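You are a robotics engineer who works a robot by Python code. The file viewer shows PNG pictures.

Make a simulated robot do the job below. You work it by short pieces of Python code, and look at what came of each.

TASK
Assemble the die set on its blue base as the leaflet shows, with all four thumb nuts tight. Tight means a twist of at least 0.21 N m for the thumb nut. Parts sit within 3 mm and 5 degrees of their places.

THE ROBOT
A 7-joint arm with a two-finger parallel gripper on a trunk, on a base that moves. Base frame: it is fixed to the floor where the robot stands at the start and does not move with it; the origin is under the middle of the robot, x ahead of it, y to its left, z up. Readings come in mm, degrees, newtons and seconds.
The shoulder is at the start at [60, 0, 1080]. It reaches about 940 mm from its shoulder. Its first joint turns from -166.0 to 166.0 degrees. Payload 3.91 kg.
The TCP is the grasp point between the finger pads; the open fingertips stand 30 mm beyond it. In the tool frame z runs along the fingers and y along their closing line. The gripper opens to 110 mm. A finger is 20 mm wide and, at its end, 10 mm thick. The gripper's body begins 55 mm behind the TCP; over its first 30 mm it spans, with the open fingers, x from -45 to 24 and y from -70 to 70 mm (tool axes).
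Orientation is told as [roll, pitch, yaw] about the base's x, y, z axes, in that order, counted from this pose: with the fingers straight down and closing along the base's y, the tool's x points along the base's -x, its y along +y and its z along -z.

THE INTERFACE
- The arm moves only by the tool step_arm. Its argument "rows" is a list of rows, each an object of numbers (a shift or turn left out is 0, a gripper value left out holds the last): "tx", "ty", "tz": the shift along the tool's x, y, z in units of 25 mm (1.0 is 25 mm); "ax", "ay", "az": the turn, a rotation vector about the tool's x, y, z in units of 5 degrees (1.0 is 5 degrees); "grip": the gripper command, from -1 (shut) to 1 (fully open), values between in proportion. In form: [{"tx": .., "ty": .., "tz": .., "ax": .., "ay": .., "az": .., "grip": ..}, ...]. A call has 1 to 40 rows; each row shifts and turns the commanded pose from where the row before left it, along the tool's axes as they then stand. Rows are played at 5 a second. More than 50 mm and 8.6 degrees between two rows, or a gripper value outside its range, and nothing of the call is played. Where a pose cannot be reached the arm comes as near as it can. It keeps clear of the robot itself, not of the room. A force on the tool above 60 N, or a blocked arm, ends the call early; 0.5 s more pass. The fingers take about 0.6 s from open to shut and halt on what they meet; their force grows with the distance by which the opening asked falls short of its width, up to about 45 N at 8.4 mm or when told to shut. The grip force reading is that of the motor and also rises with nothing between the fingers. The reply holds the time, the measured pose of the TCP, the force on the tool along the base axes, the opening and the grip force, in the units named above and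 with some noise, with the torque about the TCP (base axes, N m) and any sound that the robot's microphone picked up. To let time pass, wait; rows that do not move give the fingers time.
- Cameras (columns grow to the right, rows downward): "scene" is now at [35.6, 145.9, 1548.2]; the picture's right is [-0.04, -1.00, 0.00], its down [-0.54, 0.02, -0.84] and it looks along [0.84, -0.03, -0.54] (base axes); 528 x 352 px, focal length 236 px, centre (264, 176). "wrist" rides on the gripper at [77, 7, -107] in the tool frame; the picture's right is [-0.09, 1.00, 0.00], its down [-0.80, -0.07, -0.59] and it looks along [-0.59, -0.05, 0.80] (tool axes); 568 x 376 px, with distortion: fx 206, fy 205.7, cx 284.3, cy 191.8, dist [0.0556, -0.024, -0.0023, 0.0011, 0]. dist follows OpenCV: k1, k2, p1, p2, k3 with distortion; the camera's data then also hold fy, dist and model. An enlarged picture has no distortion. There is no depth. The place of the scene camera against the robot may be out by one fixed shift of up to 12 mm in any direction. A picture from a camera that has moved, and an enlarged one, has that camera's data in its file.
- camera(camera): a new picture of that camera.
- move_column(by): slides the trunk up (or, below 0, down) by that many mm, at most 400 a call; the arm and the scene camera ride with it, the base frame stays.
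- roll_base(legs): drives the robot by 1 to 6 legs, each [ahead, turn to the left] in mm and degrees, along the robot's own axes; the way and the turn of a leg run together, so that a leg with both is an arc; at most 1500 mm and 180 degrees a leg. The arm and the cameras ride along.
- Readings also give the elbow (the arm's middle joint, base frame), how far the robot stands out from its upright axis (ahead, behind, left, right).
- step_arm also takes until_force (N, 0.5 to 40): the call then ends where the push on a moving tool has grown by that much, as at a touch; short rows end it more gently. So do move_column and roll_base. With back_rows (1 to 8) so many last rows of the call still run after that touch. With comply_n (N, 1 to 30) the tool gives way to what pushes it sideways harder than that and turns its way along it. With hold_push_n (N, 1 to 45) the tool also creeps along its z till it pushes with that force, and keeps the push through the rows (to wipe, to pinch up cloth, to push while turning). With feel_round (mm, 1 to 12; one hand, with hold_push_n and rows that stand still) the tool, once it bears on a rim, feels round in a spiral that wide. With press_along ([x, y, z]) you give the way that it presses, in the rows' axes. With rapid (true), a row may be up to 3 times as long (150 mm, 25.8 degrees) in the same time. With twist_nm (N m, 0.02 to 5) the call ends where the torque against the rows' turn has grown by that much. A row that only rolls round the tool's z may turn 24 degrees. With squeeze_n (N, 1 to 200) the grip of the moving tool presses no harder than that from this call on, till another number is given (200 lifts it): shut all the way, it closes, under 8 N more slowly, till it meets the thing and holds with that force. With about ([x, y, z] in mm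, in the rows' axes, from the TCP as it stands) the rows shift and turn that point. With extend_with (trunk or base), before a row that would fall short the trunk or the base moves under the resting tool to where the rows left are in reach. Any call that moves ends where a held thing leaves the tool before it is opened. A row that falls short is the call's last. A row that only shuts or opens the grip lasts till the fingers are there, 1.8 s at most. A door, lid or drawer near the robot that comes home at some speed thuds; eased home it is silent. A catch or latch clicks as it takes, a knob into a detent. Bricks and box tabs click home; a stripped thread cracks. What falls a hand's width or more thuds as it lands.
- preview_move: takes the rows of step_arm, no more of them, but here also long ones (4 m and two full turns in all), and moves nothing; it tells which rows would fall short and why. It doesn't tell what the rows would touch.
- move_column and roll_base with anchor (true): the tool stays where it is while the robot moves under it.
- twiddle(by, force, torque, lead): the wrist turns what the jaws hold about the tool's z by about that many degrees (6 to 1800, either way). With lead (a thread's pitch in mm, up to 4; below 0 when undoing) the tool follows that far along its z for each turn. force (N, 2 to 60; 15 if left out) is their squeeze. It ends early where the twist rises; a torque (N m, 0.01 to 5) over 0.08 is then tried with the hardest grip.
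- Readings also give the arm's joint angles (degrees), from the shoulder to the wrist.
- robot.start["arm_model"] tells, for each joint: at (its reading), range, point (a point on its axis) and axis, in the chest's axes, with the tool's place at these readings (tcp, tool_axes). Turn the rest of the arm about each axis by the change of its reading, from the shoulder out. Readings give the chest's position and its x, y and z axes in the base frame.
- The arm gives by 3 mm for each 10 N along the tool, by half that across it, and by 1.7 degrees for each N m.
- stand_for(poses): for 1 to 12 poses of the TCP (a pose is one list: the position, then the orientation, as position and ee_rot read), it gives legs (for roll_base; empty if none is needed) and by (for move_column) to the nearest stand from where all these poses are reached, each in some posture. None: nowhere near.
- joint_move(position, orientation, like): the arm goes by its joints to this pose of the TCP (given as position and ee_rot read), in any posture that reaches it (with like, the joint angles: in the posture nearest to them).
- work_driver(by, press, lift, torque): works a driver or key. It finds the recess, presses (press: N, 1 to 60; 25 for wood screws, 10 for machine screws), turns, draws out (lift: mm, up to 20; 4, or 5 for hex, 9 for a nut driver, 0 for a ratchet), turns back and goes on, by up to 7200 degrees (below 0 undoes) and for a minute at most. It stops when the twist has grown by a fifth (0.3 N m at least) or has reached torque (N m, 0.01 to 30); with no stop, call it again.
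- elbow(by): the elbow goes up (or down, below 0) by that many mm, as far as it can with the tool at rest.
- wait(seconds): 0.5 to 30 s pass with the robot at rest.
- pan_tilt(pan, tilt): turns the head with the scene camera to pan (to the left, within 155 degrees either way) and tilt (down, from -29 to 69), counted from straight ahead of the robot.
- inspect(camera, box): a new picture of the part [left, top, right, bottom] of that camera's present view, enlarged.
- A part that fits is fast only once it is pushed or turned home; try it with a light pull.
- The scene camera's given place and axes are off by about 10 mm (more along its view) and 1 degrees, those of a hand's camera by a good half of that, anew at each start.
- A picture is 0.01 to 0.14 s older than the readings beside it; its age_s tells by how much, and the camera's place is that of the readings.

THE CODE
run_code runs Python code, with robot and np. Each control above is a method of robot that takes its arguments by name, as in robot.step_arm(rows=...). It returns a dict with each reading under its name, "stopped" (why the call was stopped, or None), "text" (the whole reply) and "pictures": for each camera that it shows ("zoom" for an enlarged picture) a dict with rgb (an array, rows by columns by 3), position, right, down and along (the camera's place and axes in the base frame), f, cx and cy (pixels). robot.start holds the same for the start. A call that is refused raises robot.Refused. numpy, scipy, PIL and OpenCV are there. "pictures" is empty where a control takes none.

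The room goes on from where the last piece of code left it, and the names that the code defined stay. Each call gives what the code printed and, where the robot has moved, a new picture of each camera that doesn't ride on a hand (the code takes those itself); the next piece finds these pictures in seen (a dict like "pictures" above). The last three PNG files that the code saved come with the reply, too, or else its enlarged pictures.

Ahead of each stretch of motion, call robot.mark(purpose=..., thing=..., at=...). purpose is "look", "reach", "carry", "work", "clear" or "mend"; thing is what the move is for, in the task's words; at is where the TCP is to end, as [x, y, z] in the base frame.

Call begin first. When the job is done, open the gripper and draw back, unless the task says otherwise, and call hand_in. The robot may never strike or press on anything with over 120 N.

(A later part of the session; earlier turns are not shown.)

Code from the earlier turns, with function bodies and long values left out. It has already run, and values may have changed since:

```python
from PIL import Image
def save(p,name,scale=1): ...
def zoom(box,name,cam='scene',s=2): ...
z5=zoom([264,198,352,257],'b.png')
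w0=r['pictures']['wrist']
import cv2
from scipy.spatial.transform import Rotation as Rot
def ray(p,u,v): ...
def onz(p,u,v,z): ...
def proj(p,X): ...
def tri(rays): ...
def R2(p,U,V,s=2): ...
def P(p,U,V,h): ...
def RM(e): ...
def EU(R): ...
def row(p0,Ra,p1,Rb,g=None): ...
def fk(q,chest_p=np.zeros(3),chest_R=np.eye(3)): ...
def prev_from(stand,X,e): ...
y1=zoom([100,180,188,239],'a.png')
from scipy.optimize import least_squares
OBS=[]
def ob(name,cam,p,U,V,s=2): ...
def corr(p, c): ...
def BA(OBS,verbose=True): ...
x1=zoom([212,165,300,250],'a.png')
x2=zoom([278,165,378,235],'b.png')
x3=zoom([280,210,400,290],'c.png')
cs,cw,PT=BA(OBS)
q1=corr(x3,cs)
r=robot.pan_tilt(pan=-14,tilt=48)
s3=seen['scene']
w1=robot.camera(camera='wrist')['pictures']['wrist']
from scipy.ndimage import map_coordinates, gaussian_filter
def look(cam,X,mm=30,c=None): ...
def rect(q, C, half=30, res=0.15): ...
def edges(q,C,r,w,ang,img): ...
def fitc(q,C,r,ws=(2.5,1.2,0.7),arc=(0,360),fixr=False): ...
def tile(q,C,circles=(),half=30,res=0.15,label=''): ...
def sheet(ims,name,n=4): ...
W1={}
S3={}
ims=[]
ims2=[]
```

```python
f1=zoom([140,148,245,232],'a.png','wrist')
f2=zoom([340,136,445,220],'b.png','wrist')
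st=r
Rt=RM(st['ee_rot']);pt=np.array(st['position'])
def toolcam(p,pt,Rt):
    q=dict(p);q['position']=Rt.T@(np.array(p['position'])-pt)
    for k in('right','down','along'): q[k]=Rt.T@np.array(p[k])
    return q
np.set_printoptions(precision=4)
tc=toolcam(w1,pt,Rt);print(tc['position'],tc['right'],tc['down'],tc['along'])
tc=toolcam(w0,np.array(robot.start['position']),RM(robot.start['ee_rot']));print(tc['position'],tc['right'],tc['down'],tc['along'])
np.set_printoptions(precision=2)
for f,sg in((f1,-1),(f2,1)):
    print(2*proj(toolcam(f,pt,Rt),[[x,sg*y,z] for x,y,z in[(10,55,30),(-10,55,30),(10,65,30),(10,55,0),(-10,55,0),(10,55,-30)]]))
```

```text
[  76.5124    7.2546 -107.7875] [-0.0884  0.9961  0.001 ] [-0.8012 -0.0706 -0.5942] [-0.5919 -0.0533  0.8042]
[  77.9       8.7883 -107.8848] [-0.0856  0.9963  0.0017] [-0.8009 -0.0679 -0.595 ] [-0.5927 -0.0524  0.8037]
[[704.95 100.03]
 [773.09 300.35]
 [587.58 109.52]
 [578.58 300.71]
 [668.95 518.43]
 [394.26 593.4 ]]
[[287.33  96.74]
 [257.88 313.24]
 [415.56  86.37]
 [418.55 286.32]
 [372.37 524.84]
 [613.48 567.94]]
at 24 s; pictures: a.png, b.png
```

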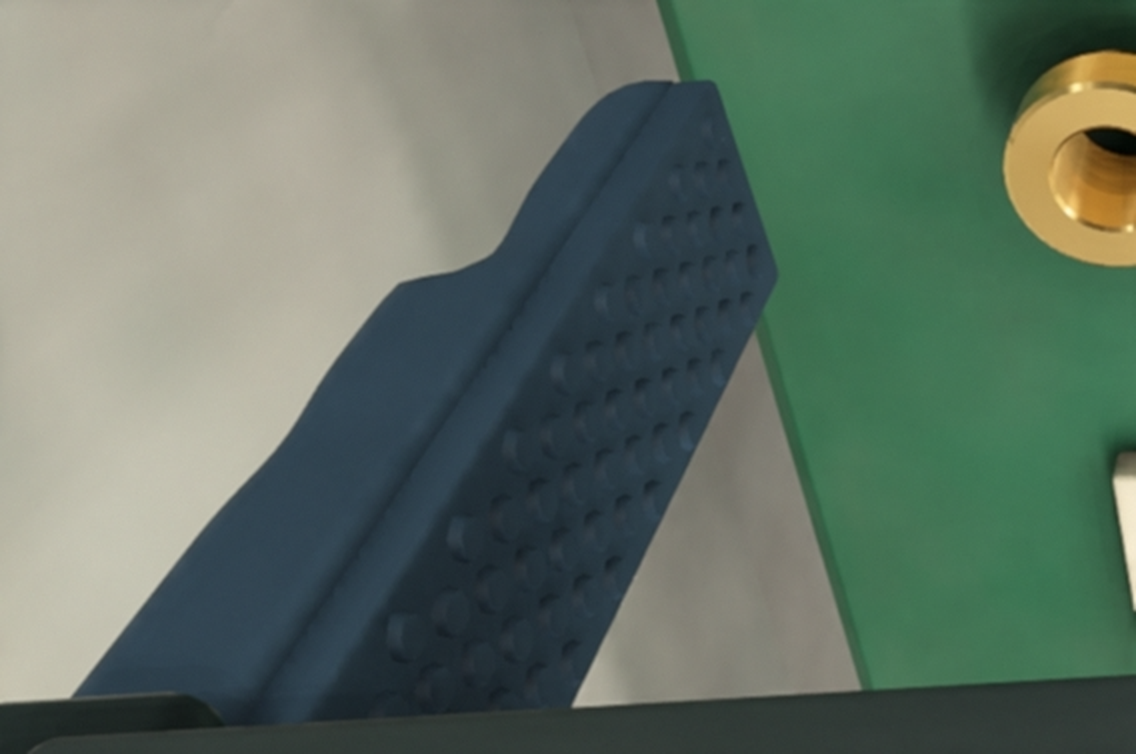

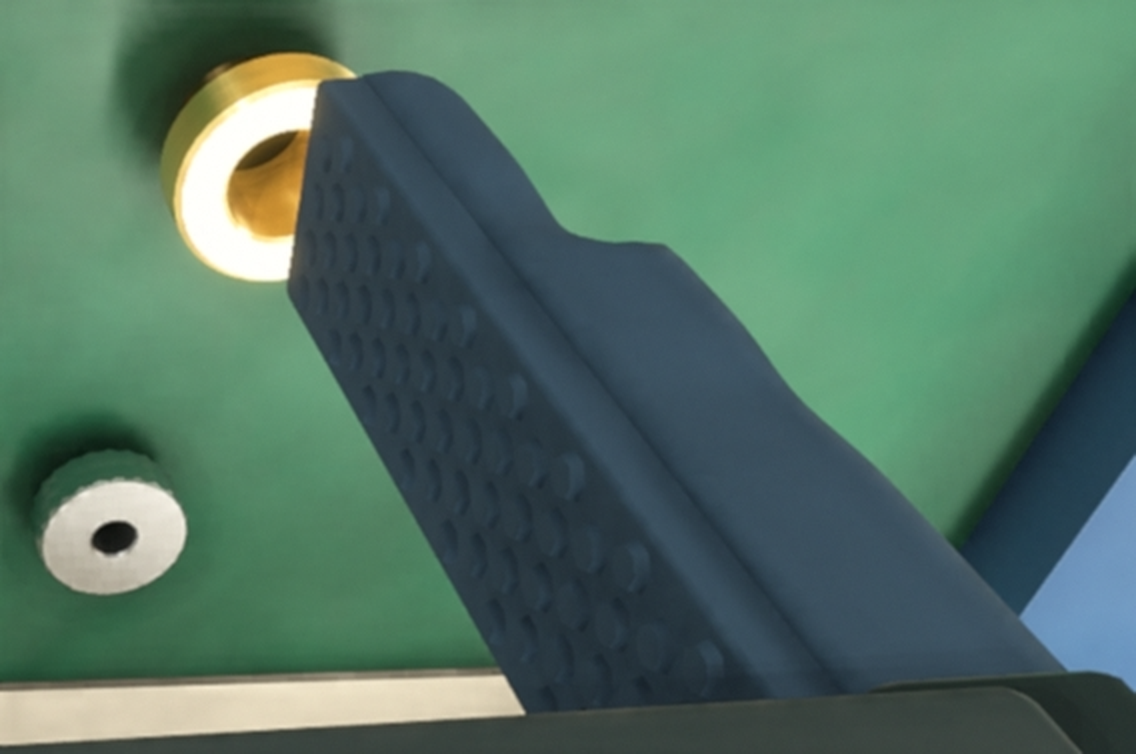

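```python
def pose(n=6):
    ps=[];Rs=[];F=[]
    for i in range(n):
        r=robot.wait(seconds=0.5);ps.append(r['position']);Rs.append(RM(r['ee_rot']));F.append(r['wrist_force']+r['moment'])
    global LAST;LAST=r
    return np.mean(ps,0),Rot.from_matrix(Rs).mean().as_matrix(),np.array(ps),np.array(F)
pt,Rt,ps,F=pose(6);print(ps,F,EU(Rt))
def ortho(C):
    U,_,Vt=np.linalg.svd(C);return U@Vt
tc=toolcam(w1,pt,Rt)
CW0=ortho(np.array([tc['right'],tc['down'],tc['along']]).T);PW0=np.array([77,7.3,-107.5])
CS0=ortho(np.array([s3['right'],s3['down'],s3['along']]).T);PS0=np.array(s3['position'])
rv=lambda a:Rot.from_rotvec(np.radians(a)).as_matrix()
HE=np.zeros(6);SC=np.array([-0.6,-0.8,0.14,0,0,0.]);SC[3:]=CS0@cs[3:]
def setcam(p,C,Pp):
    q=dict(p);q['right'],q['down'],q['along']=C.T;q['position']=Pp;return q
def wcam(p,pt,Rt,he=None):
    he=HE if he is None else he
    return setcam(p,Rt@CW0@rv(he[:3]),pt+Rt@(PW0+he[3:]))
def scam(p,sc=None):
    sc=SC if sc is None else sc
    return setcam(p,CS0@rv(sc[:3]),PS0+sc[3:])
def nrm(q,X):
    d=np.array(X)-q['position'];c=np.array([d@q['right'],d@q['down'],d@q['along']]);return c[:2]/c[2]
FING=[((10,-1),f1,714,82),((-10,-1),f1,778,275),((10,1),f2,320,83),((-10,1),f2,288,288)]
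FING=[(a,np.array([(U/2-f['cx'])/f['f'],(V/2-f['cy'])/f['f']])) for a,f,U,V in FING]
VIEWS={'w1':(pt,Rt)}
RAD={'black':16,'red':17,'bush':18.6,'nut':14.5,'punch':10.8,'pocket':17.2,'stud':3.0,'w1':17.5,'knob':14}
def rad(k): return [v for n,v in RAD.items() if k.startswith(n)][0]
O2=[];ims=[]
def farside(q,C,half=100):
    a=np.degrees(np.arctan2(C[1]-q['position'][1],C[0]-q['position'][0]));return (a-half,a+half)
for k,z in W1.items():
    if k in('w1',):continue
    q=corr(z,cw);C0=PT[k]+([13.5,0.5,0] if k!='studBR' else [10,2.5,0])
    if k in('black_r','punch_near','pocketR'):C0=PT[k]+[11.5,1,0]
    C,rr,g=fitc(q,C0,rad(k),ws=(1.5,0.8,0.5),arc=farside(q,C0,180 if k[:3] in('nut','stu') else 110))
    ims.append(tile(q,C,[(C,rr)],half=22,res=0.15,label='%s %.2f %.2f'%(k,rr,g)));O2.append(('w1',k,nrm(q,C),1.))
sheet(ims,'a.png');ims=[]
for k,z in S3.items():
    if k in('w1',):continue
    q=corr(z,cs);C0=PT[k]+[-1,-3,0]
    C,rr,g=fitc(q,C0,rad(k),ws=(1.5,0.8,0.6),arc=farside(q,C0,180 if k[:3] in('nut','stu') else 110))
    ims.append(tile(q,C,[(C,rr)],half=22,res=0.2,label='%s %.2f %.2f'%(k,rr,g)));O2.append(('s',k,nrm(q,C),1.))
sheet(ims,'b.png',6)
```

```text
[[1040.6 -178.7 1064.9]
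 [1040.6 -178.7 1064.8]
 [1040.5 -178.7 1064.8]
 [1040.6 -178.7 1064.8]
 [1040.5 -178.6 1064.8]
 [1040.5 -178.6 1064.8]] [[-0.2  -0.5  -0.3   0.01  0.    0.01]
 [-0.3  -0.1  -0.6  -0.02  0.   -0.02]
 [ 0.   -0.3   0.4   0.   -0.01 -0.01]
 [ 0.3   0.9   0.8   0.03  0.    0.  ]
 [ 0.3   0.   -0.6  -0.02  0.03 -0.03]
 [-0.9  -0.5  -0.3   0.01 -0.03  0.  ]] [ 0.1  0.  89.9]
at 27 s; pictures: scene, a.png, b.png
```

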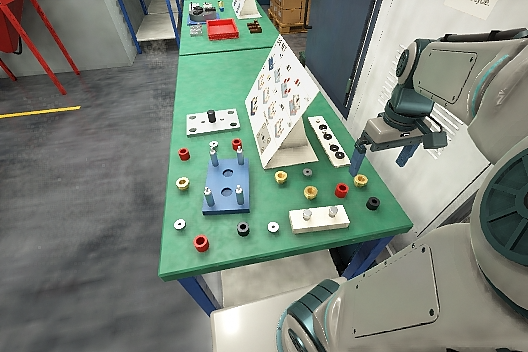

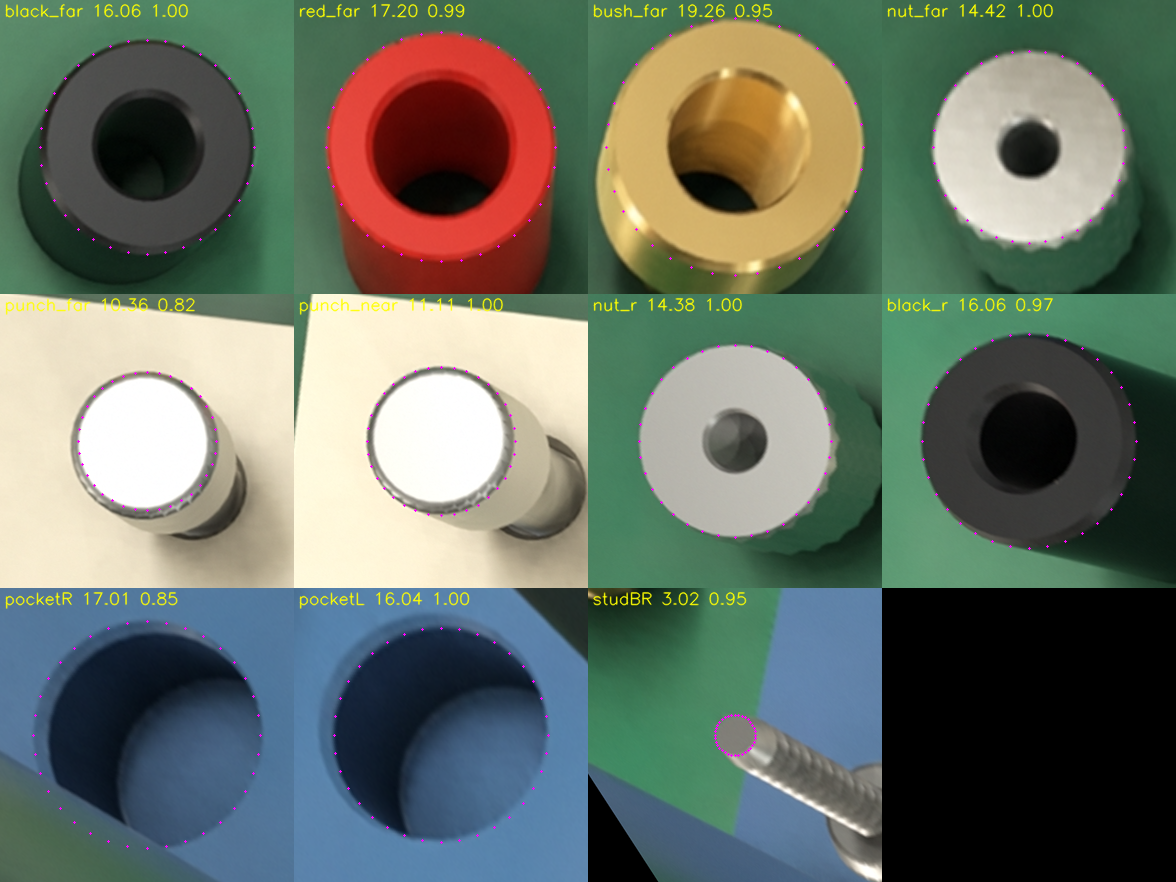

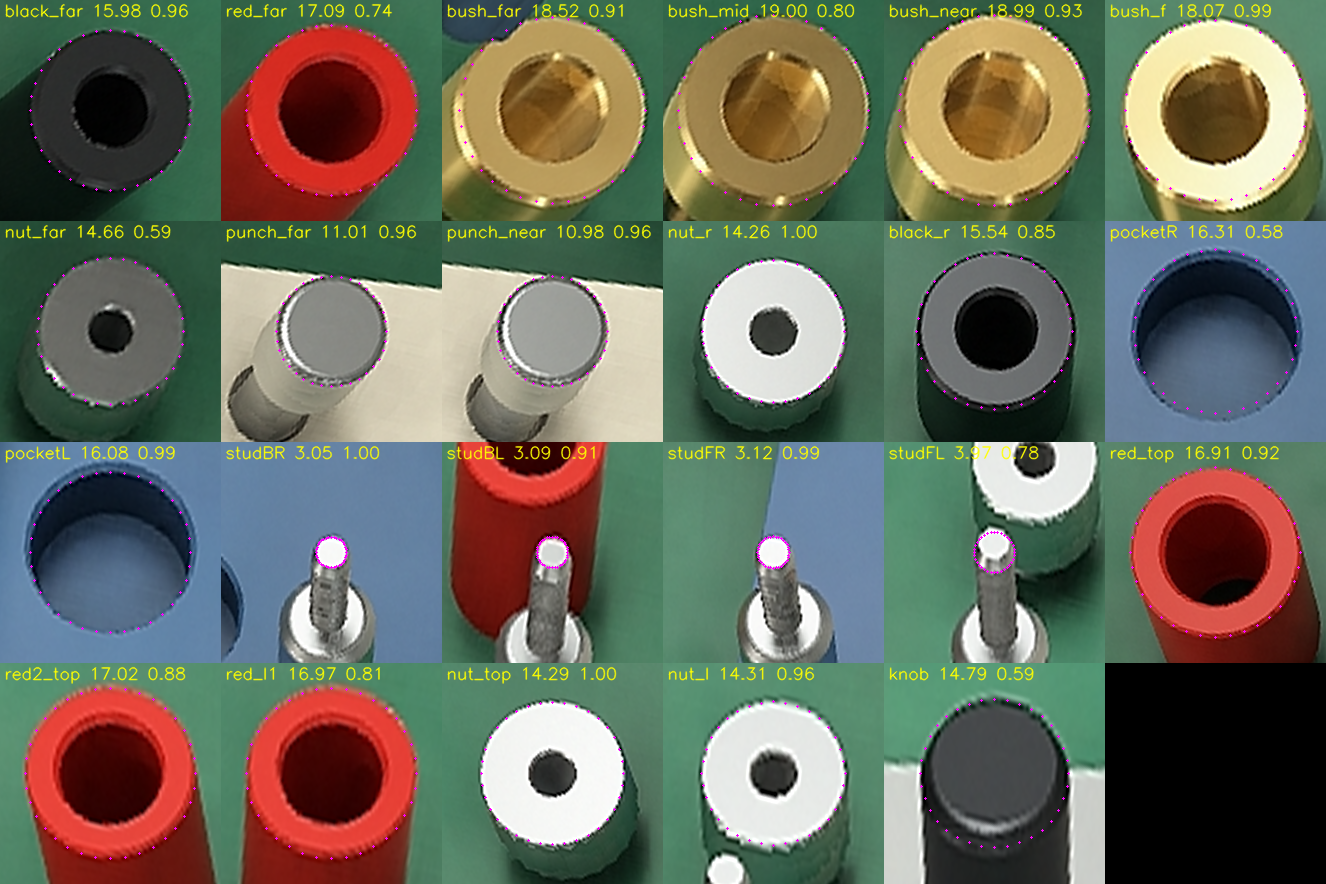

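```python
RAD={'black':16,'red':17,'bush':19,'nut':14.3,'punch':11,'pocket':16.1,'stud':3.0,'w':17.5,'knob':14}
def typ(k): return [n for n in RAD if k.startswith(n)][0]
def measure(q,k,C0,ws=(1.2,0.7,0.5),r=None,half=None):
    arc=farside(q,C0,half or (180 if typ(k) in('nut','stud') else 100))
    return fitc(q,C0,r or rad(k),ws=ws,arc=arc,fixr=True)
O2n=[]
for v,k,n,w in O2:
    z=(W1 if v=='w1' else S3)[k];q=corr(z,cw if v=='w1' else cs)
    C0=onz(q,n[0]*q['f']+q['cx'],n[1]*q['f']+q['cy'],PT[k][2])
    if k=='studFL':C0[1]+=1
    if k=='knob':C0[1]+=1
    C,rr,g=measure(q,k,C0);O2n.append((v,k,nrm(q,C),1. if g>0.7 else 0.5))
O2=O2n
Z0={'black':876.5,'red':881.5,'bush':879,'nut':869.7,'punch':904,'pocket':873.5,'stud':947,'knob':909,'w':873}
def BA2(O2,show=True):
    global HE,SC,PT2,ZT,FP,DV
    names=sorted({o[1] for o in O2});types=sorted({typ(n) for n in names});vs=sorted({o[0] for o in O2 if o[0]!='s'})
    nN,nT,nV=len(names),len(types),len(vs)
    src=globals().get('PT2',{})
    x0=np.concatenate([HE,SC,[0.5,9.3],np.array([src.get(n,PT.get(n))[:2] for n in names]).ravel(),[Z0[t] for t in types],np.zeros(6*nV)])
    def unpack(x):
        xy=x[14:14+2*nN].reshape(-1,2);zt=dict(zip(types,x[14+2*nN:14+2*nN+nT]))
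        return {n:np.array([*xy[i],zt[typ(n)]]) for i,n in enumerate(names)},zt,dict(zip(vs,x[14+2*nN+nT:].reshape(-1,6)))
    def f(x):
        Pn,zt,dv=unpack(x);res=[x[:3]/0.7,x[3:6]/5,x[6:9]/1.5,x[9:12]/20,[(x[12]-0.3)/0.6,(x[13]-9.5)/0.5]]
        res.append([(zt[t]-Z0[t])/15 for t in types])
        res.append([(zt[t]-zt['nut']-Z0[t]+Z0['nut'])/1.0 for t in types])
        for v in vs: res+= [dv[v][:3]/0.04,dv[v][3:]/0.15]
        q=wcam({},np.zeros(3),np.eye(3),x[:6])
        for (fx,sg),n in FING: res.append((nrm(q,[np.sign(fx)*x[13],sg*(55+x[12]),30])-n)/0.002)
        cams={v:wcam({},VIEWS[v][0]+dv[v][3:],rv(dv[v][:3])@VIEWS[v][1],x[:6]) for v in vs};cams['s']=scam({},x[6:12])
        for v,k,n,w in O2:
            q=cams[v];d=np.linalg.norm(Pn[k]-q['position'])
            res.append((nrm(q,Pn[k])-n)*w/(0.0004+0.15/d))
        return np.concatenate(res)
    s=least_squares(f,x0,loss='soft_l1');x=s.x
    HE,SC,FP=x[:6],x[6:12],x[12:14];PT2,ZT,DV=unpack(x)
    sd=np.sqrt(np.diag(np.linalg.inv(s.jac.T@s.jac)))
    rs=s.fun[-2*len(O2):].reshape(-1,2)
    if show:
        print('HE',HE,'sd',sd[:6]);print('SC',SC,'FP',FP,'rms',rs.std());print({k:round(v,2) for k,v in ZT.items()},sd[14+2*nN])
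        print('worst',[(O2[i][0],O2[i][1],rs[i].round(1).tolist()) for i in np.argsort(-np.abs(rs).max(1))[:5]])
BA2(O2)
for k,v in PT2.items():print(k,v)
```

```text
HE [ 0.05 -0.12 -0.22 -2.98 -1.38  0.56] sd [0.3  0.29 0.15 1.04 0.89 1.49]
SC [-0.64 -0.48  0.2   5.94 -3.33 23.06] FP [0.21 9.36] rms 0.46795964745915203
{'black': np.float64(881.44), 'bush': np.float64(883.94), 'knob': np.float64(913.95), 'nut': np.float64(874.67), 'pocket': np.float64(878.34), 'punch': np.float64(909.8), 'red': np.float64(886.84), 'stud': np.float64(952.13)} 3.7810940806435256
worst [('s', 'pocketR', [0.2, 2.8]), ('s', 'punch_far', [1.7, 0.5]), ('s', 'black_r', [-0.4, -1.0]), ('w1', 'pocketR', [0.0, 0.6]), ('s', 'punch_near', [-0.5, 0.6])]
black_far [1094.02 -175.23  881.44]
black_r [ 718.87 -163.76  881.44]
bush_f [568.45  30.42 883.94]
bush_far [1098.1   -92.9   883.94]
bush_mid [933.36 -98.2  883.94]
bush_near [865.97 -18.63 883.94]
knob [689.13 338.92 913.95]
nut_far [955.22 -15.92 874.67]
nut_l [678.99 195.36 874.67]
nut_r [ 797.01 -178.82  874.67]
nut_top [ 556.04 -109.36  874.67]
pocketL [708.02  38.2  878.34]
pocketR [693.58 -35.89 878.34]
punch_far [ 958.21 -188.46  909.8 ]
punch_near [ 887.7  -180.16  909.8 ]
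red2_top [574.27 167.55 886.84]
red_far [1026.27 -111.39  886.84]
red_l1 [759.24 171.73 886.84]
red_top [ 608.83 -178.78  886.84]
studBL [756.29  69.86 952.13]
studBR [727.28 -82.79 952.13]
studFL [674.    84.96 952.13]
studFR [644.9  -67.76 952.13]
at 27 s; pictures: none, as the robot has not moved
```

```python
from scipy.spatial.transform import Slerp
CUR={'p':pt.copy(),'R':Rt.copy(),'g':110.}
def upd(r):
    global LAST;LAST=r;CUR['p']=np.array(r['position'],float);CUR['R']=RM(r['ee_rot']);return r
def brief(r):
    std={'text','t','position','ee_rot','wrist_force','moment','opening','grip_force','joint angles','elbow','trunk travel left (down, up)','robot x, y, heading','stands out','chest position','chest axes','head pan, tilt','pictures','stopped','stops so far'}
    print('t',r['t'],'p',r['position'],'e',r['ee_rot'],'F',r['wrist_force'],'M',r['moment'],'open',r['opening'],'gf',r['grip_force'],'| stop:',r['stopped'],{k:v for k,v in r.items() if k not in std})
    ex=[l for l in r['text'].split('\n') if l.split(':')[0] not in r]
    if ex: print('   ',ex)
def plan(wps,vmax=42,acc=14,blend=30,wmax=7.5,p0=None,Ra=None,g0=None,vend=0):
    # wps: (pos, R or None, opening or None); corners are rounded; returns poses per row
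    Ps=[CUR['p'] if p0 is None else p0];Rs=[CUR['R'] if Ra is None else Ra];Gs=[CUR['g'] if g0 is None else g0]
    for w in wps:
        Ps.append(np.array(w[0],float));Rs.append(Rs[-1] if len(w)<2 or w[1] is None else w[1]);Gs.append(Gs[-1] if len(w)<3 or w[2] is None else w[2])
    Ps=np.array(Ps);n=len(Ps);L=np.maximum(np.linalg.norm(np.diff(Ps,axis=0),axis=1),1e-6)
    lin=lambda u:np.array([np.interp(u,np.arange(n),Ps[:,k]) for k in range(3)]).T
    u=np.linspace(0,n-1,400*(n-1)+1);X=lin(u)
    for i in range(1,n-1):
        a=min(blend/L[i-1],0.5);b=min(blend/L[i],0.5);m=(u>i-a)&(u<i+b);t=np.where(u[m]<i,0.5*(u[m]-i+a)/a,0.5+0.5*(u[m]-i)/b)[:,None]
        X[m]=(1-t)**2*lin(i-a)+2*t*(1-t)*Ps[i]+t**2*lin(i+b)
    sl=Slerp(np.arange(n),Rot.from_matrix(Rs));RR=sl(u)
    da=np.degrees((RR[:-1].inv()*RR[1:]).magnitude())
    s=np.concatenate([[0],np.cumsum(np.maximum(np.maximum(np.linalg.norm(np.diff(X,axis=0),axis=1),da*vmax/wmax),1e-9))]);S=s[-1]
    N=1
    while True:
        k=np.arange(N);v=np.minimum(vmax,np.minimum(acc*(k+0.7),acc*(N-k-0.3)*0.8+vend))
        if v.sum()>=S: break
        N+=1
    ss=np.cumsum(v)/v.sum()*S;uu=np.clip(np.interp(ss,s,u),0,n-1);uu[-1]=n-1
    Q=np.array([np.interp(uu,u,X[:,k]) for k in range(3)]).T
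    return [(Ps[0],Rs[0],Gs[0])]+list(zip(Q,sl(uu).as_matrix(),np.interp(uu,np.arange(n),Gs)))
def torows(pl,grip=True):
    return [row(a[0],a[1],b[0],b[1],(np.clip(b[2]/55-1,-1,1) if grip and abs(b[2]-a[2])>1e-6 else None)) for a,b in zip(pl[:-1],pl[1:])]
def go(wps,check=True,kw={},**k):
    pl=plan(wps,**k);rows=torows(pl)
    assert len(rows)<=40,len(rows)
    if check:
        t=robot.preview_move(rows=rows)['text']
        if not t.startswith('every row is in reach'): raise RuntimeError(t)
    r=upd(robot.step_arm(rows=rows,**kw));CUR['g']=pl[-1][2];brief(r)
    print('   rows',len(rows),'miss',CUR['p']-pl[-1][0],np.degrees(Rot.from_matrix(CUR['R']@pl[-1][1].T).as_rotvec()))
    return r
def settle():
    r=upd(robot.wait(seconds=0.5));return r
def wlook(X,mm=24):
    q=wcam(w1,CUR['p'],CUR['R']);uv=proj(q,X)[0];H,W=376,568
    d=(np.array(X)-q['position'])@q['along']
    if d<20 or not(0<uv[0]<W and 0<uv[1]<H) or np.abs(nrm(q,X)).max()>1.45: return None
    h=max(mm*206/d,H/12);w=h*W/H
    l=min(max(uv[0]-w,0),W-2*w);t=min(max(uv[1]-h,0),H-2*h)
    z=robot.inspect(camera='wrist',box=[float(max(l,0)),float(max(t,0)),float(min(l+2*w,W)),float(min(t+2*h,H))])['pictures']['zoom']
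    return wcam(z,CUR['p'],CUR['R'])
def survey(name,keys,ws=(3,1.5,0.8,0.5),fn='a.png'):
    VIEWS[name]=(CUR['p'].copy(),CUR['R'].copy());ims=[];out=[]
    for k in keys:
        q=wlook(PT2[k])
        if q is None: print(k,'not in view');continue
        C,rr,g=measure(q,k,PT2[k],ws=ws if typ(k)!='stud' else (1.5,0.8,0.5))
        print(k,C-PT2[k],round(g,2));ims.append(tile(q,PT2[k],[(C,rr)],half=24,res=0.16,label='%s %.2f'%(k,g)));out.append((name,k,nrm(q,C),1.,g))
    sheet(ims,fn);return out
def wfull(fn='b.png'):
    p=robot.camera(camera='wrist')['pictures']['wrist'];save(p,fn,2);return wcam(p,CUR['p'],CUR['R'])
RB=RM([0,0,79.2])
X=PT2['black_far']
robot.mark(purpose='reach',thing='black die button',at=[float(X[0]),float(X[1]),float(X[2]+19)])
go([(X+[0,0,110],RB,60),(X+[0,0,58],RB,52)])
brief(settle())
o=survey('w2',['black_far','red_far','bush_far','bush_mid','nut_far','punch_far','punch_near','nut_r'])
wfull();
```

```text
t 28.9 p [1093.6, -175.4, 940.4] e [0.0, 0.1, 79.2] F [0.3, 1.4, 0.2] M [-0.03, -0.01, 0.02] open 51.9 gf 0.1 | stop: None {"joints allow a turn about the tool's z of": [280.0, -130.0]}
   rows 7 miss [-0.42 -0.17  0.96] [-0.1   0.02 -0.  ]
t 29.5 p [1093.6, -175.3, 940.5] e [0.0, 0.1, 79.2] F [0.0, -1.0, 0.5] M [0.02, 0.01, -0.02] open 51.9 gf 0.0 | stop: None {'mean force': [0.05, 0.34, 0.02]}
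black_far [-0.25 -0.48  0.  ] 0.54
red_far [-0.02  2.65  0.  ] 1.0
bush_far [ 0.24 -0.81  0.  ] 0.57
bush_mid [-0.15  2.81  0.  ] 0.91
nut_far [-0.39 -0.9   0.  ] 0.63
punch_far [-1.9   2.46  0.  ] 1.0
punch_near not in view
nut_r not in view
at 30 s; pictures: scene, a.png, b.png
```

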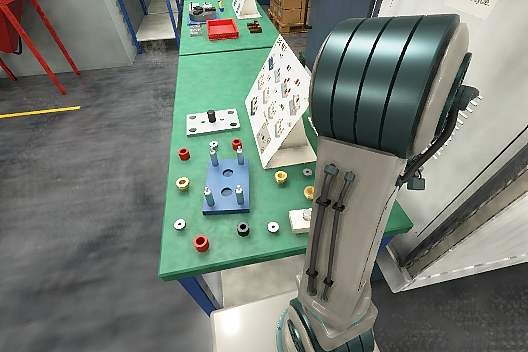

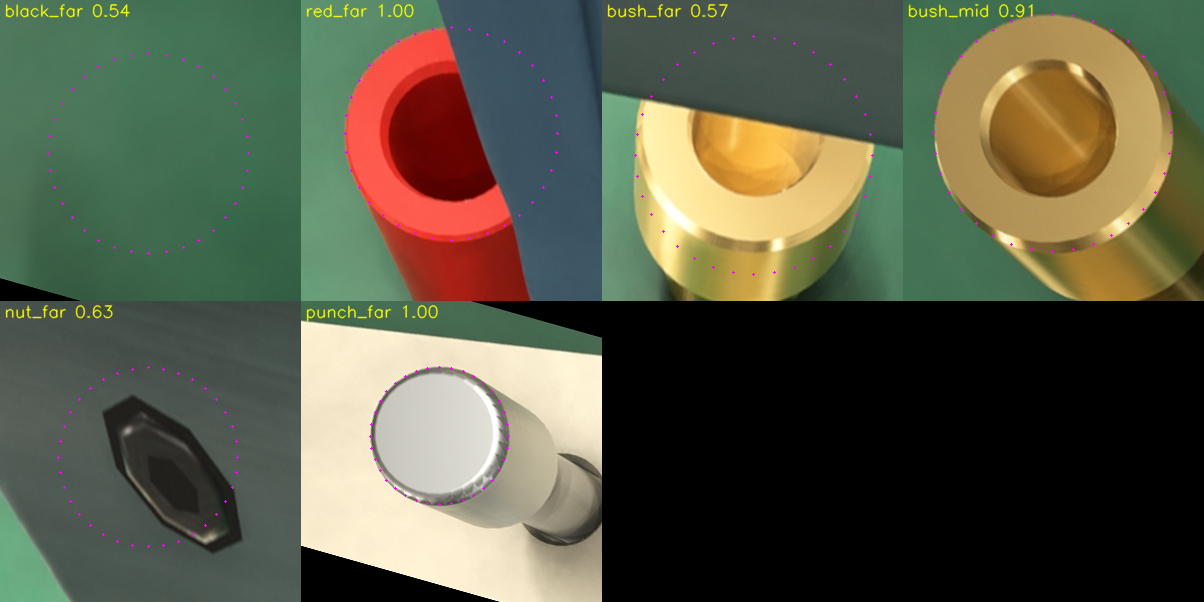

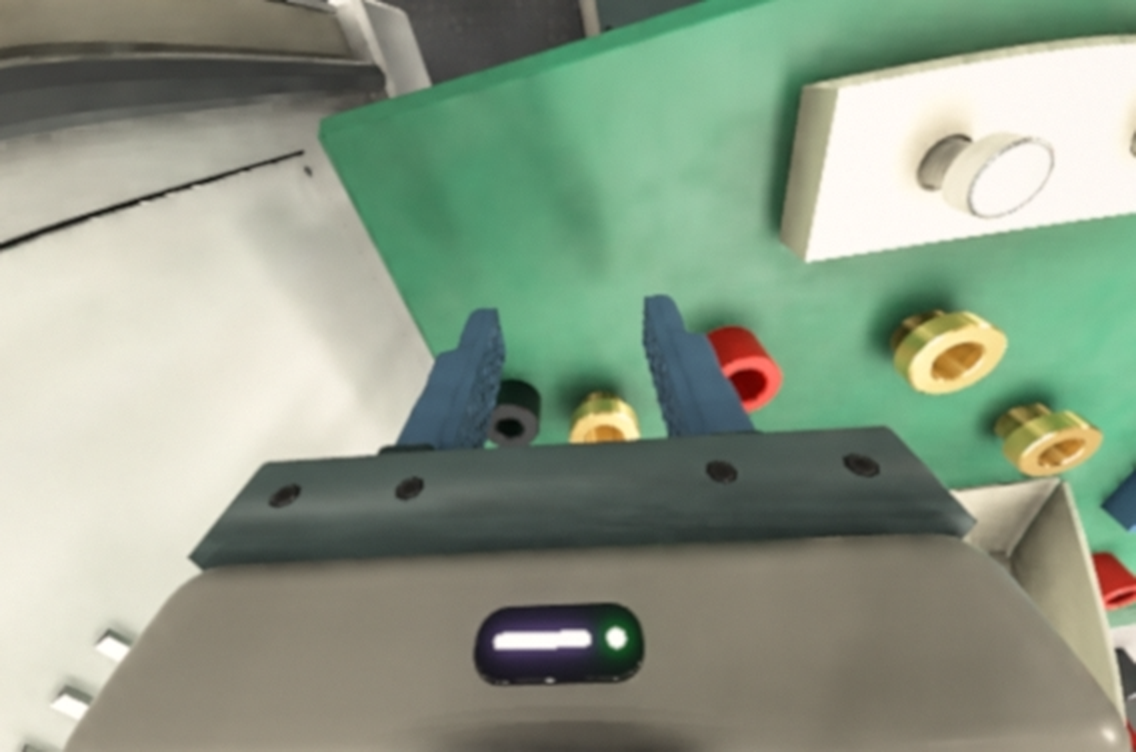

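```python
q=wcam(w1,CUR['p'],CUR['R'])
Xn=onz(q,511/2,426/2,ZT['black']);print(Xn)
qa=wlook(Xn,40);settle();qb=wlook(Xn,40)
save(qb,'b.png',2)
sheet([tile(qa,Xn,half=40,res=0.2),tile(qb,Xn,half=40,res=0.2)],'a.png')
print(LAST['text'])
```

```text
[1145.74 -110.36  881.44]
t: 30.0
position: [1093.6, -175.3, 940.5]
ee_rot: [0.0, 0.1, 79.2]
wrist_force: [0.6, 0.2, 0.4]
mean force: [0.02, 0.19, 0.12]
moment: [0.02, 0.02, -0.04]
opening: 51.9
grip_force: 0.1
joint angles: [-8.6, 12.7, -61.0, 123.8, 14.2, 50.9, -50.1]
elbow: [841.3, -324.2, 1337.4]
trunk travel left (down, up): [-415.0, 195.0]
robot x, y, heading: [821.4, -496.2, 89.7]
stands out: [372.0, 253.0, 258.0, 330.0]
chest position: [822.2, -492.6, 970.6]
chest axes: [[0.0015, 1.0, 0.0], [-1.0, 0.0015, 0.0], [0.0, 0.0, 1.0]]
head pan, tilt: [-14.1, 48.0]
stops so far: 1
at 30 s; pictures: scene, b.png, a.png
```

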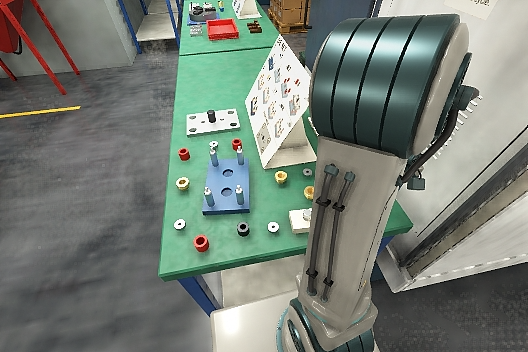

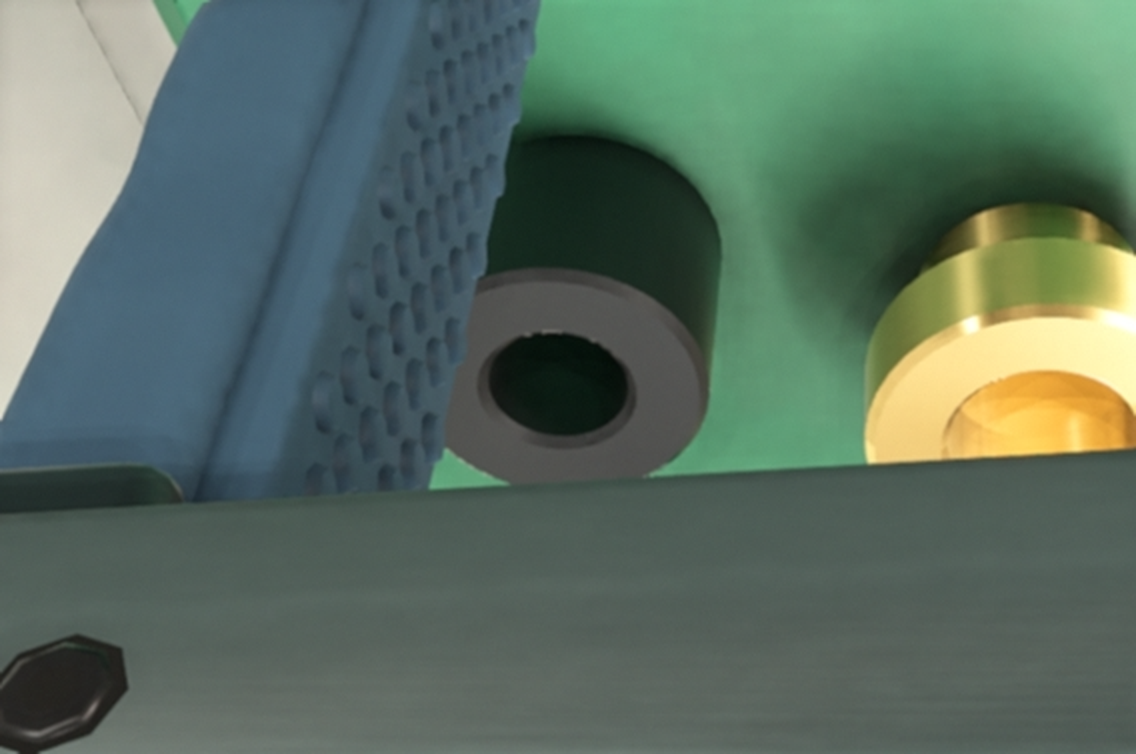

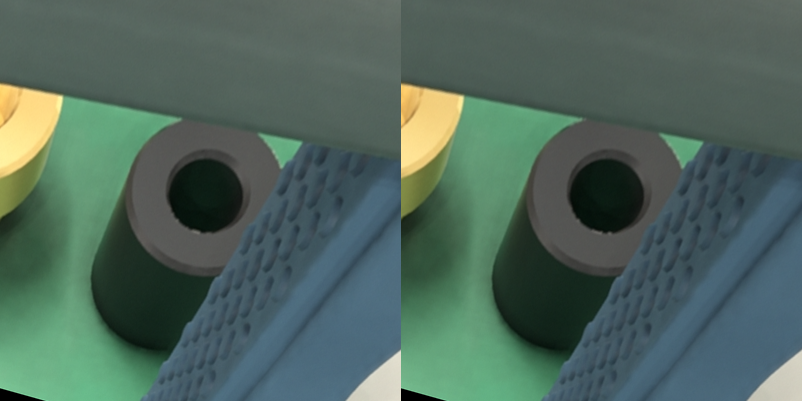

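```python
O2=[a for a in O2]
O2=[(v,('black_old' if k=='black_far' else k),n,w) for v,k,n,w in O2];PT2['black_old']=PT2['black_far']
O2+=[a[:4] for a in o if a[1] in('red_far','bush_mid','punch_far')]
o=survey('w2',['bush_near']);O2+=[a[:4] for a in o if a[4]>0.8]
BA2(O2)
qb=wcam(qb,CUR['p'],CUR['R'])
C,rr,g=fitc(qb,onz(qb,557/2,386/2,ZT['black']),8.3,ws=(1,0.6,0.4));print(C,rr,g)
O2.append(('w2','black_far',nrm(qb,C),0.5));PT2['black_far']=C
X=C
robot.mark(purpose='reach',thing='black die button',at=[float(X[0]),float(X[1]),float(X[2]+19)])
go([(X+[0,0,55],RM([0,0,119]),48)])
settle()
o=survey('w3',['black_far','red_far','bush_far','bush_mid','nut_far','punch_far','bush_near'])
wfull();
```

```text
bush_near [-0.54  3.35  0.  ] 0.91
HE [-0.55 -0.28 -0.29 -1.57 -0.74  1.32] sd [0.16 0.2  0.15 0.85 0.62 1.41]
SC [-0.32 -0.88  0.23 13.99 -3.97 18.96] FP [0.23 9.4 ] rms 0.48241681952186205
{'black': np.float64(883.97), 'bush': np.float64(886.41), 'knob': np.float64(916.81), 'nut': np.float64(877.54), 'pocket': np.float64(881.54), 'punch': np.float64(912.97), 'red': np.float64(889.7), 'stud': np.float64(954.74)} 1.897666268947471
worst [('s', 'pocketR', [0.6, 2.6]), ('s', 'black_r', [-0.2, -1.5]), ('s', 'punch_far', [1.2, 0.2]), ('s', 'nut_far', [-1.1, -0.4]), ('w1', 'punch_far', [0.5, 1.1])]
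[1146.29 -110.53  883.97] 7.2955140843533455 1.0
t 32.2 p [1145.6, -110.4, 939.1] e [0.0, -0.2, 118.9] F [-0.2, 0.0, 0.0] M [-0.03, 0.02, -0.01] open 48.2 gf 0.0 | stop: None {"joints allow a turn about the tool's z of": [300.0, -90.0]}
   rows 9 miss [-0.69  0.13  0.13] [ 0.18  0.1  -0.1 ]
black_far [-1.51 -2.11  0.  ] 0.76
red_far [-0.13 -0.68  0.  ] 0.85
bush_far [-1.2  -0.78  0.  ] 0.93
bush_mid [-0.31  0.21  0.  ] 0.84
nut_far [ 1.78 -2.01  0.  ] 0.68
punch_far [-0.01 -0.14  0.  ] 0.9
bush_near [ 1.05 -0.8   0.  ] 0.69
at 33 s; pictures: scene, a.png, b.png
```

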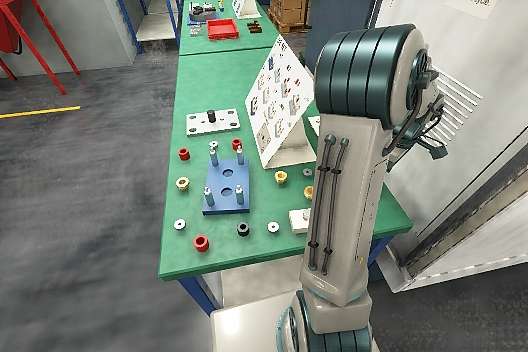

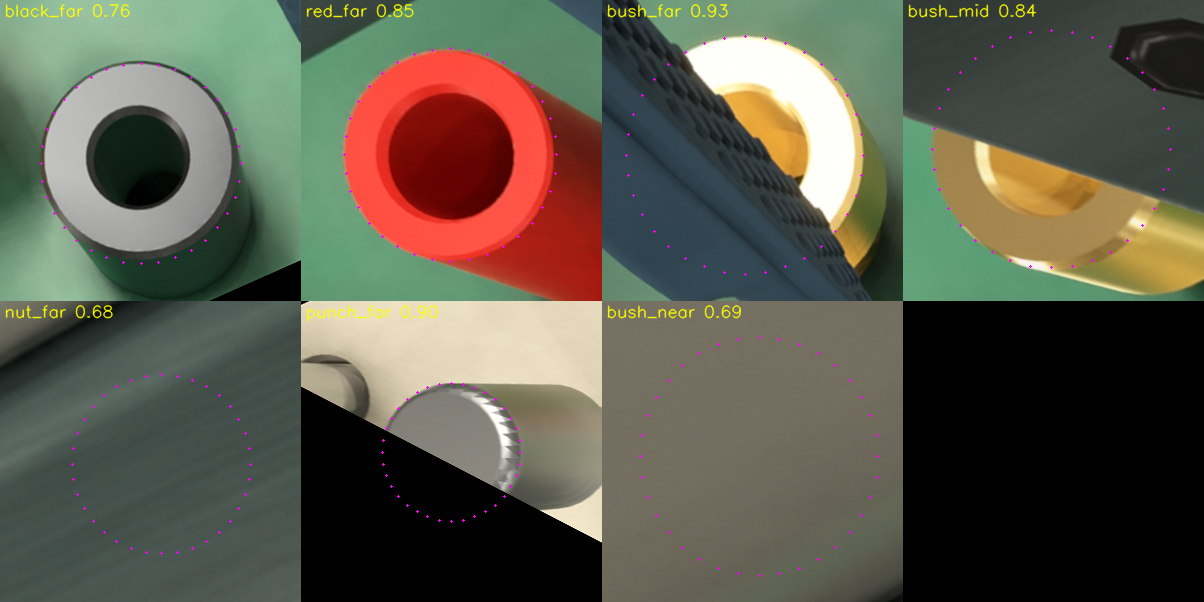

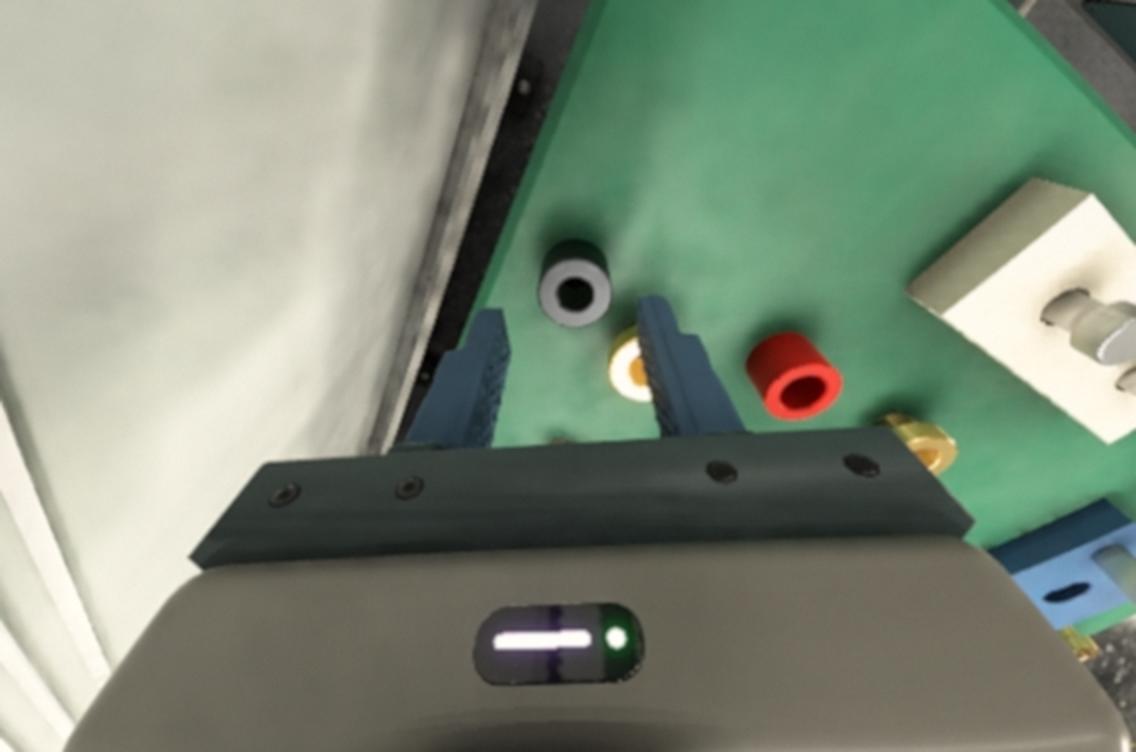

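```python
O2+=[a[:4] for a in o if a[1] in('red_far',)]
q=wlook(PT2['black_far']);C0=PT2['black_far']+[-1.8,-1.3,0.9]
Ca,ra,g=fitc(q,C0,15.1,ws=(0.8,0.5,0.3));Cb,rb,g2=fitc(q,C0,8.3,ws=(0.7,0.4,0.3));print(Ca,ra,g,Cb,rb,g2)
O2.append(('w3','black_far',nrm(q,(Ca+Cb)/2-[0,0,0.9]),1.))
BA2(O2);print(PT2['black_far'])
q=wcam(q,CUR['p'],CUR['R']);Ca,ra,g=fitc(q,PT2['black_far']+[0,0,0.9],15.1,ws=(0.8,0.5,0.3));print(Ca,ra)
```

```text
[1144.48 -112.06  884.87] 14.939407093450559 1.0 [1144.48 -112.05  884.87] 8.267125000264551 1.0
HE [-0.42 -0.23 -0.24 -1.56 -0.97  0.67] sd [0.15 0.18 0.14 0.79 0.57 1.11]
SC [-0.4  -0.81  0.26 13.97 -2.9  19.31] FP [0.41 9.43] rms 0.514709438915307
{'black': np.float64(885.54), 'bush': np.float64(887.42), 'knob': np.float64(918.04), 'nut': np.float64(878.78), 'pocket': np.float64(882.86), 'punch': np.float64(913.89), 'red': np.float64(890.48), 'stud': np.float64(955.86)} 1.1454541332049377
worst [('s', 'pocketR', [0.5, 2.6]), ('w1', 'punch_far', [0.2, 1.6]), ('s', 'black_r', [0.0, -1.5]), ('s', 'punch_far', [1.1, 0.2]), ('w1', 'red_far', [-1.1, -0.0])]
[1144.92 -112.7   885.54]
[1144.85 -112.81  886.44] 14.830385394199498
at 33 s; pictures: 165_zoom.png
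```

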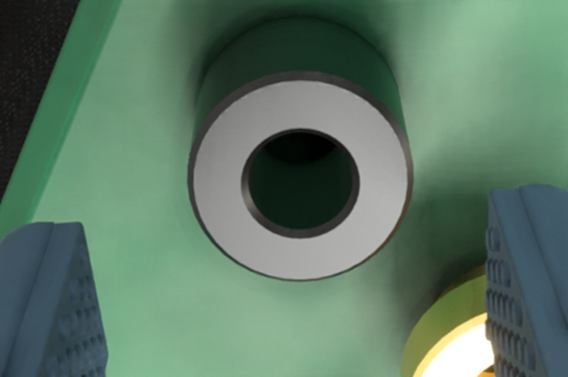

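```python
go([([1144.8,-112.4,904.5],RM([0,0,119]),44)],vmax=20,acc=8)
settle()
q=wlook(PT2['black_far']);Ca,ra,g=fitc(q,PT2['black_far']+[0,0,0.9],14.9,ws=(1.5,0.8,0.5,0.3));print(Ca,ra,g)
VIEWS['w4']=(CUR['p'].copy(),CUR['R'].copy());O2.append(('w4','black_far',nrm(q,Ca-[0,0,0.9]),1.))
BA2(O2);print(PT2['black_far'])
def shut(sq):
    r=upd(robot.step_arm(rows=[{'grip':-1.}],squeeze_n=sq));CUR['g']=0.;brief(r);return r
shut(25);brief(settle())
q=wlook(PT2['black_far']);Ca,ra,g=fitc(q,PT2['black_far']+[0,0,0.9],14.9,ws=(1.5,0.8,0.5,0.3));print(Ca,ra,g, CUR['R'].T@(Ca-CUR['p']))
save(q,'a.png',2)
```

```text
t 33.9 p [1146.4, -113.1, 904.2] e [0.1, 0.3, 119.3] F [0.5, -0.9, 0.0] M [-0.02, 0.03, -0.01] open 44.5 gf 0.0 | stop: None {"joints allow a turn about the tool's z of": [300.0, -90.0]}
   rows 5 miss [ 1.6 -0.7 -0.3] [-0.31 -0.06  0.3 ]
[1146.15 -114.18  886.44] 14.72899276979393 1.0
HE [-0.37 -0.29 -0.26 -1.86 -0.81  0.83] sd [0.16 0.17 0.14 0.78 0.56 1.08]
SC [-0.43 -0.73  0.25 13.2  -2.25 18.9 ] FP [0.32 9.41] rms 0.7639310182012148
{'black': np.float64(884.79), 'bush': np.float64(886.78), 'knob': np.float64(917.41), 'nut': np.float64(878.14), 'pocket': np.float64(882.06), 'punch': np.float64(913.43), 'red': np.float64(890.01), 'stud': np.float64(955.16)} 1.112022569473275
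worst [('w4', 'black_far', [0.5, 4.7]), ('s', 'pocketR', [0.5, 2.7]), ('w1', 'punch_far', [0.4, 1.7]), ('w3', 'black_far', [-1.4, -1.6]), ('w2', 'black_far', [0.4, -1.6])]
[1145.25 -112.7   884.79]
t 35.6 p [1146.3, -112.8, 904.1] e [0.0, 0.3, 119.3] F [-0.2, -0.7, 0.5] M [0.01, 0.0, 0.01] open 31.0 gf 22.3 | stop: None {'mean force': [0.15, -0.09, 0.14], "joints allow a turn about the tool's z of": [300.0, -90.0]}
t 36.1 p [1146.3, -112.8, 904.1] e [0.0, 0.3, 119.3] F [0.0, -0.2, -0.2] M [-0.02, 0.0, 0.01] open 31.0 gf 21.6 | stop: None {'mean force': [-0.36, -0.03, 0.43]}
[1146.51 -113.38  885.69] 14.786532048733438 1.0 [ 0.52  0.1  18.41]
at 36 s; pictures: scene, a.png
```

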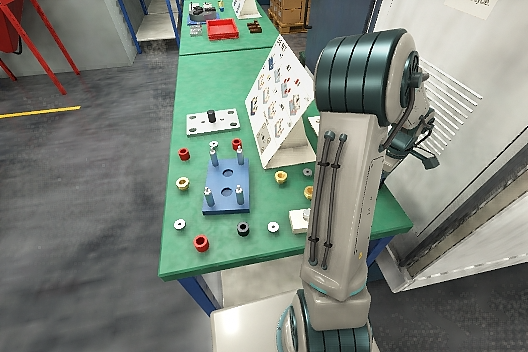

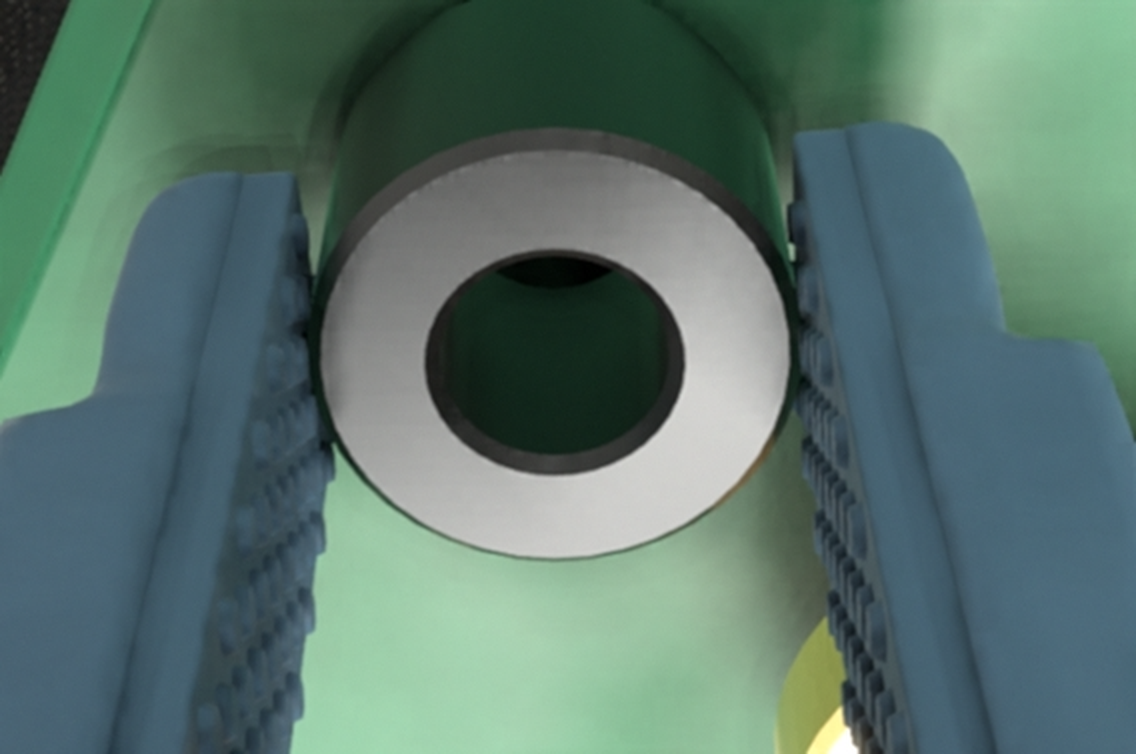

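```python
O2=[a for a in O2 if a[0]!='w4'];BA2(O2)
print(LAST['joint angles'])
o=survey('w5',['red_far','bush_far','bush_mid','punch_far'])
wfull();
pts,Rk=fk(LAST['joint angles'],np.array(LAST['chest position']),np.array(LAST['chest axes']).T);print(pts[-1],EU(Rk))
```

```text
HE [-0.42 -0.23 -0.24 -1.56 -0.97  0.67] sd [0.15 0.18 0.14 0.79 0.57 1.11]
SC [-0.4  -0.81  0.26 13.97 -2.9  19.31] FP [0.41 9.43] rms 0.5147096526653036
{'black': np.float64(885.54), 'bush': np.float64(887.42), 'knob': np.float64(918.04), 'nut': np.float64(878.78), 'pocket': np.float64(882.86), 'punch': np.float64(913.89), 'red': np.float64(890.48), 'stud': np.float64(955.86)} 1.1454333937937096
worst [('s', 'pocketR', [0.5, 2.6]), ('w1', 'punch_far', [0.2, 1.6]), ('s', 'black_r', [0.0, -1.5]), ('s', 'punch_far', [1.1, 0.2]), ('w1', 'red_far', [-1.1, -0.0])]
[9.9, 26.3, -43.9, 111.1, 22.7, 51.6, -94.7]
red_far [-2.33  0.53  0.  ] 0.73
bush_far [1.17 0.22 0.  ] 0.52
bush_mid [ 2.18 -0.38  0.  ] 0.96
punch_far not in view
[1145.52 -112.32  904.12] [ -0.01   0.29 119.35]
at 36 s; pictures: a.png, b.png
```

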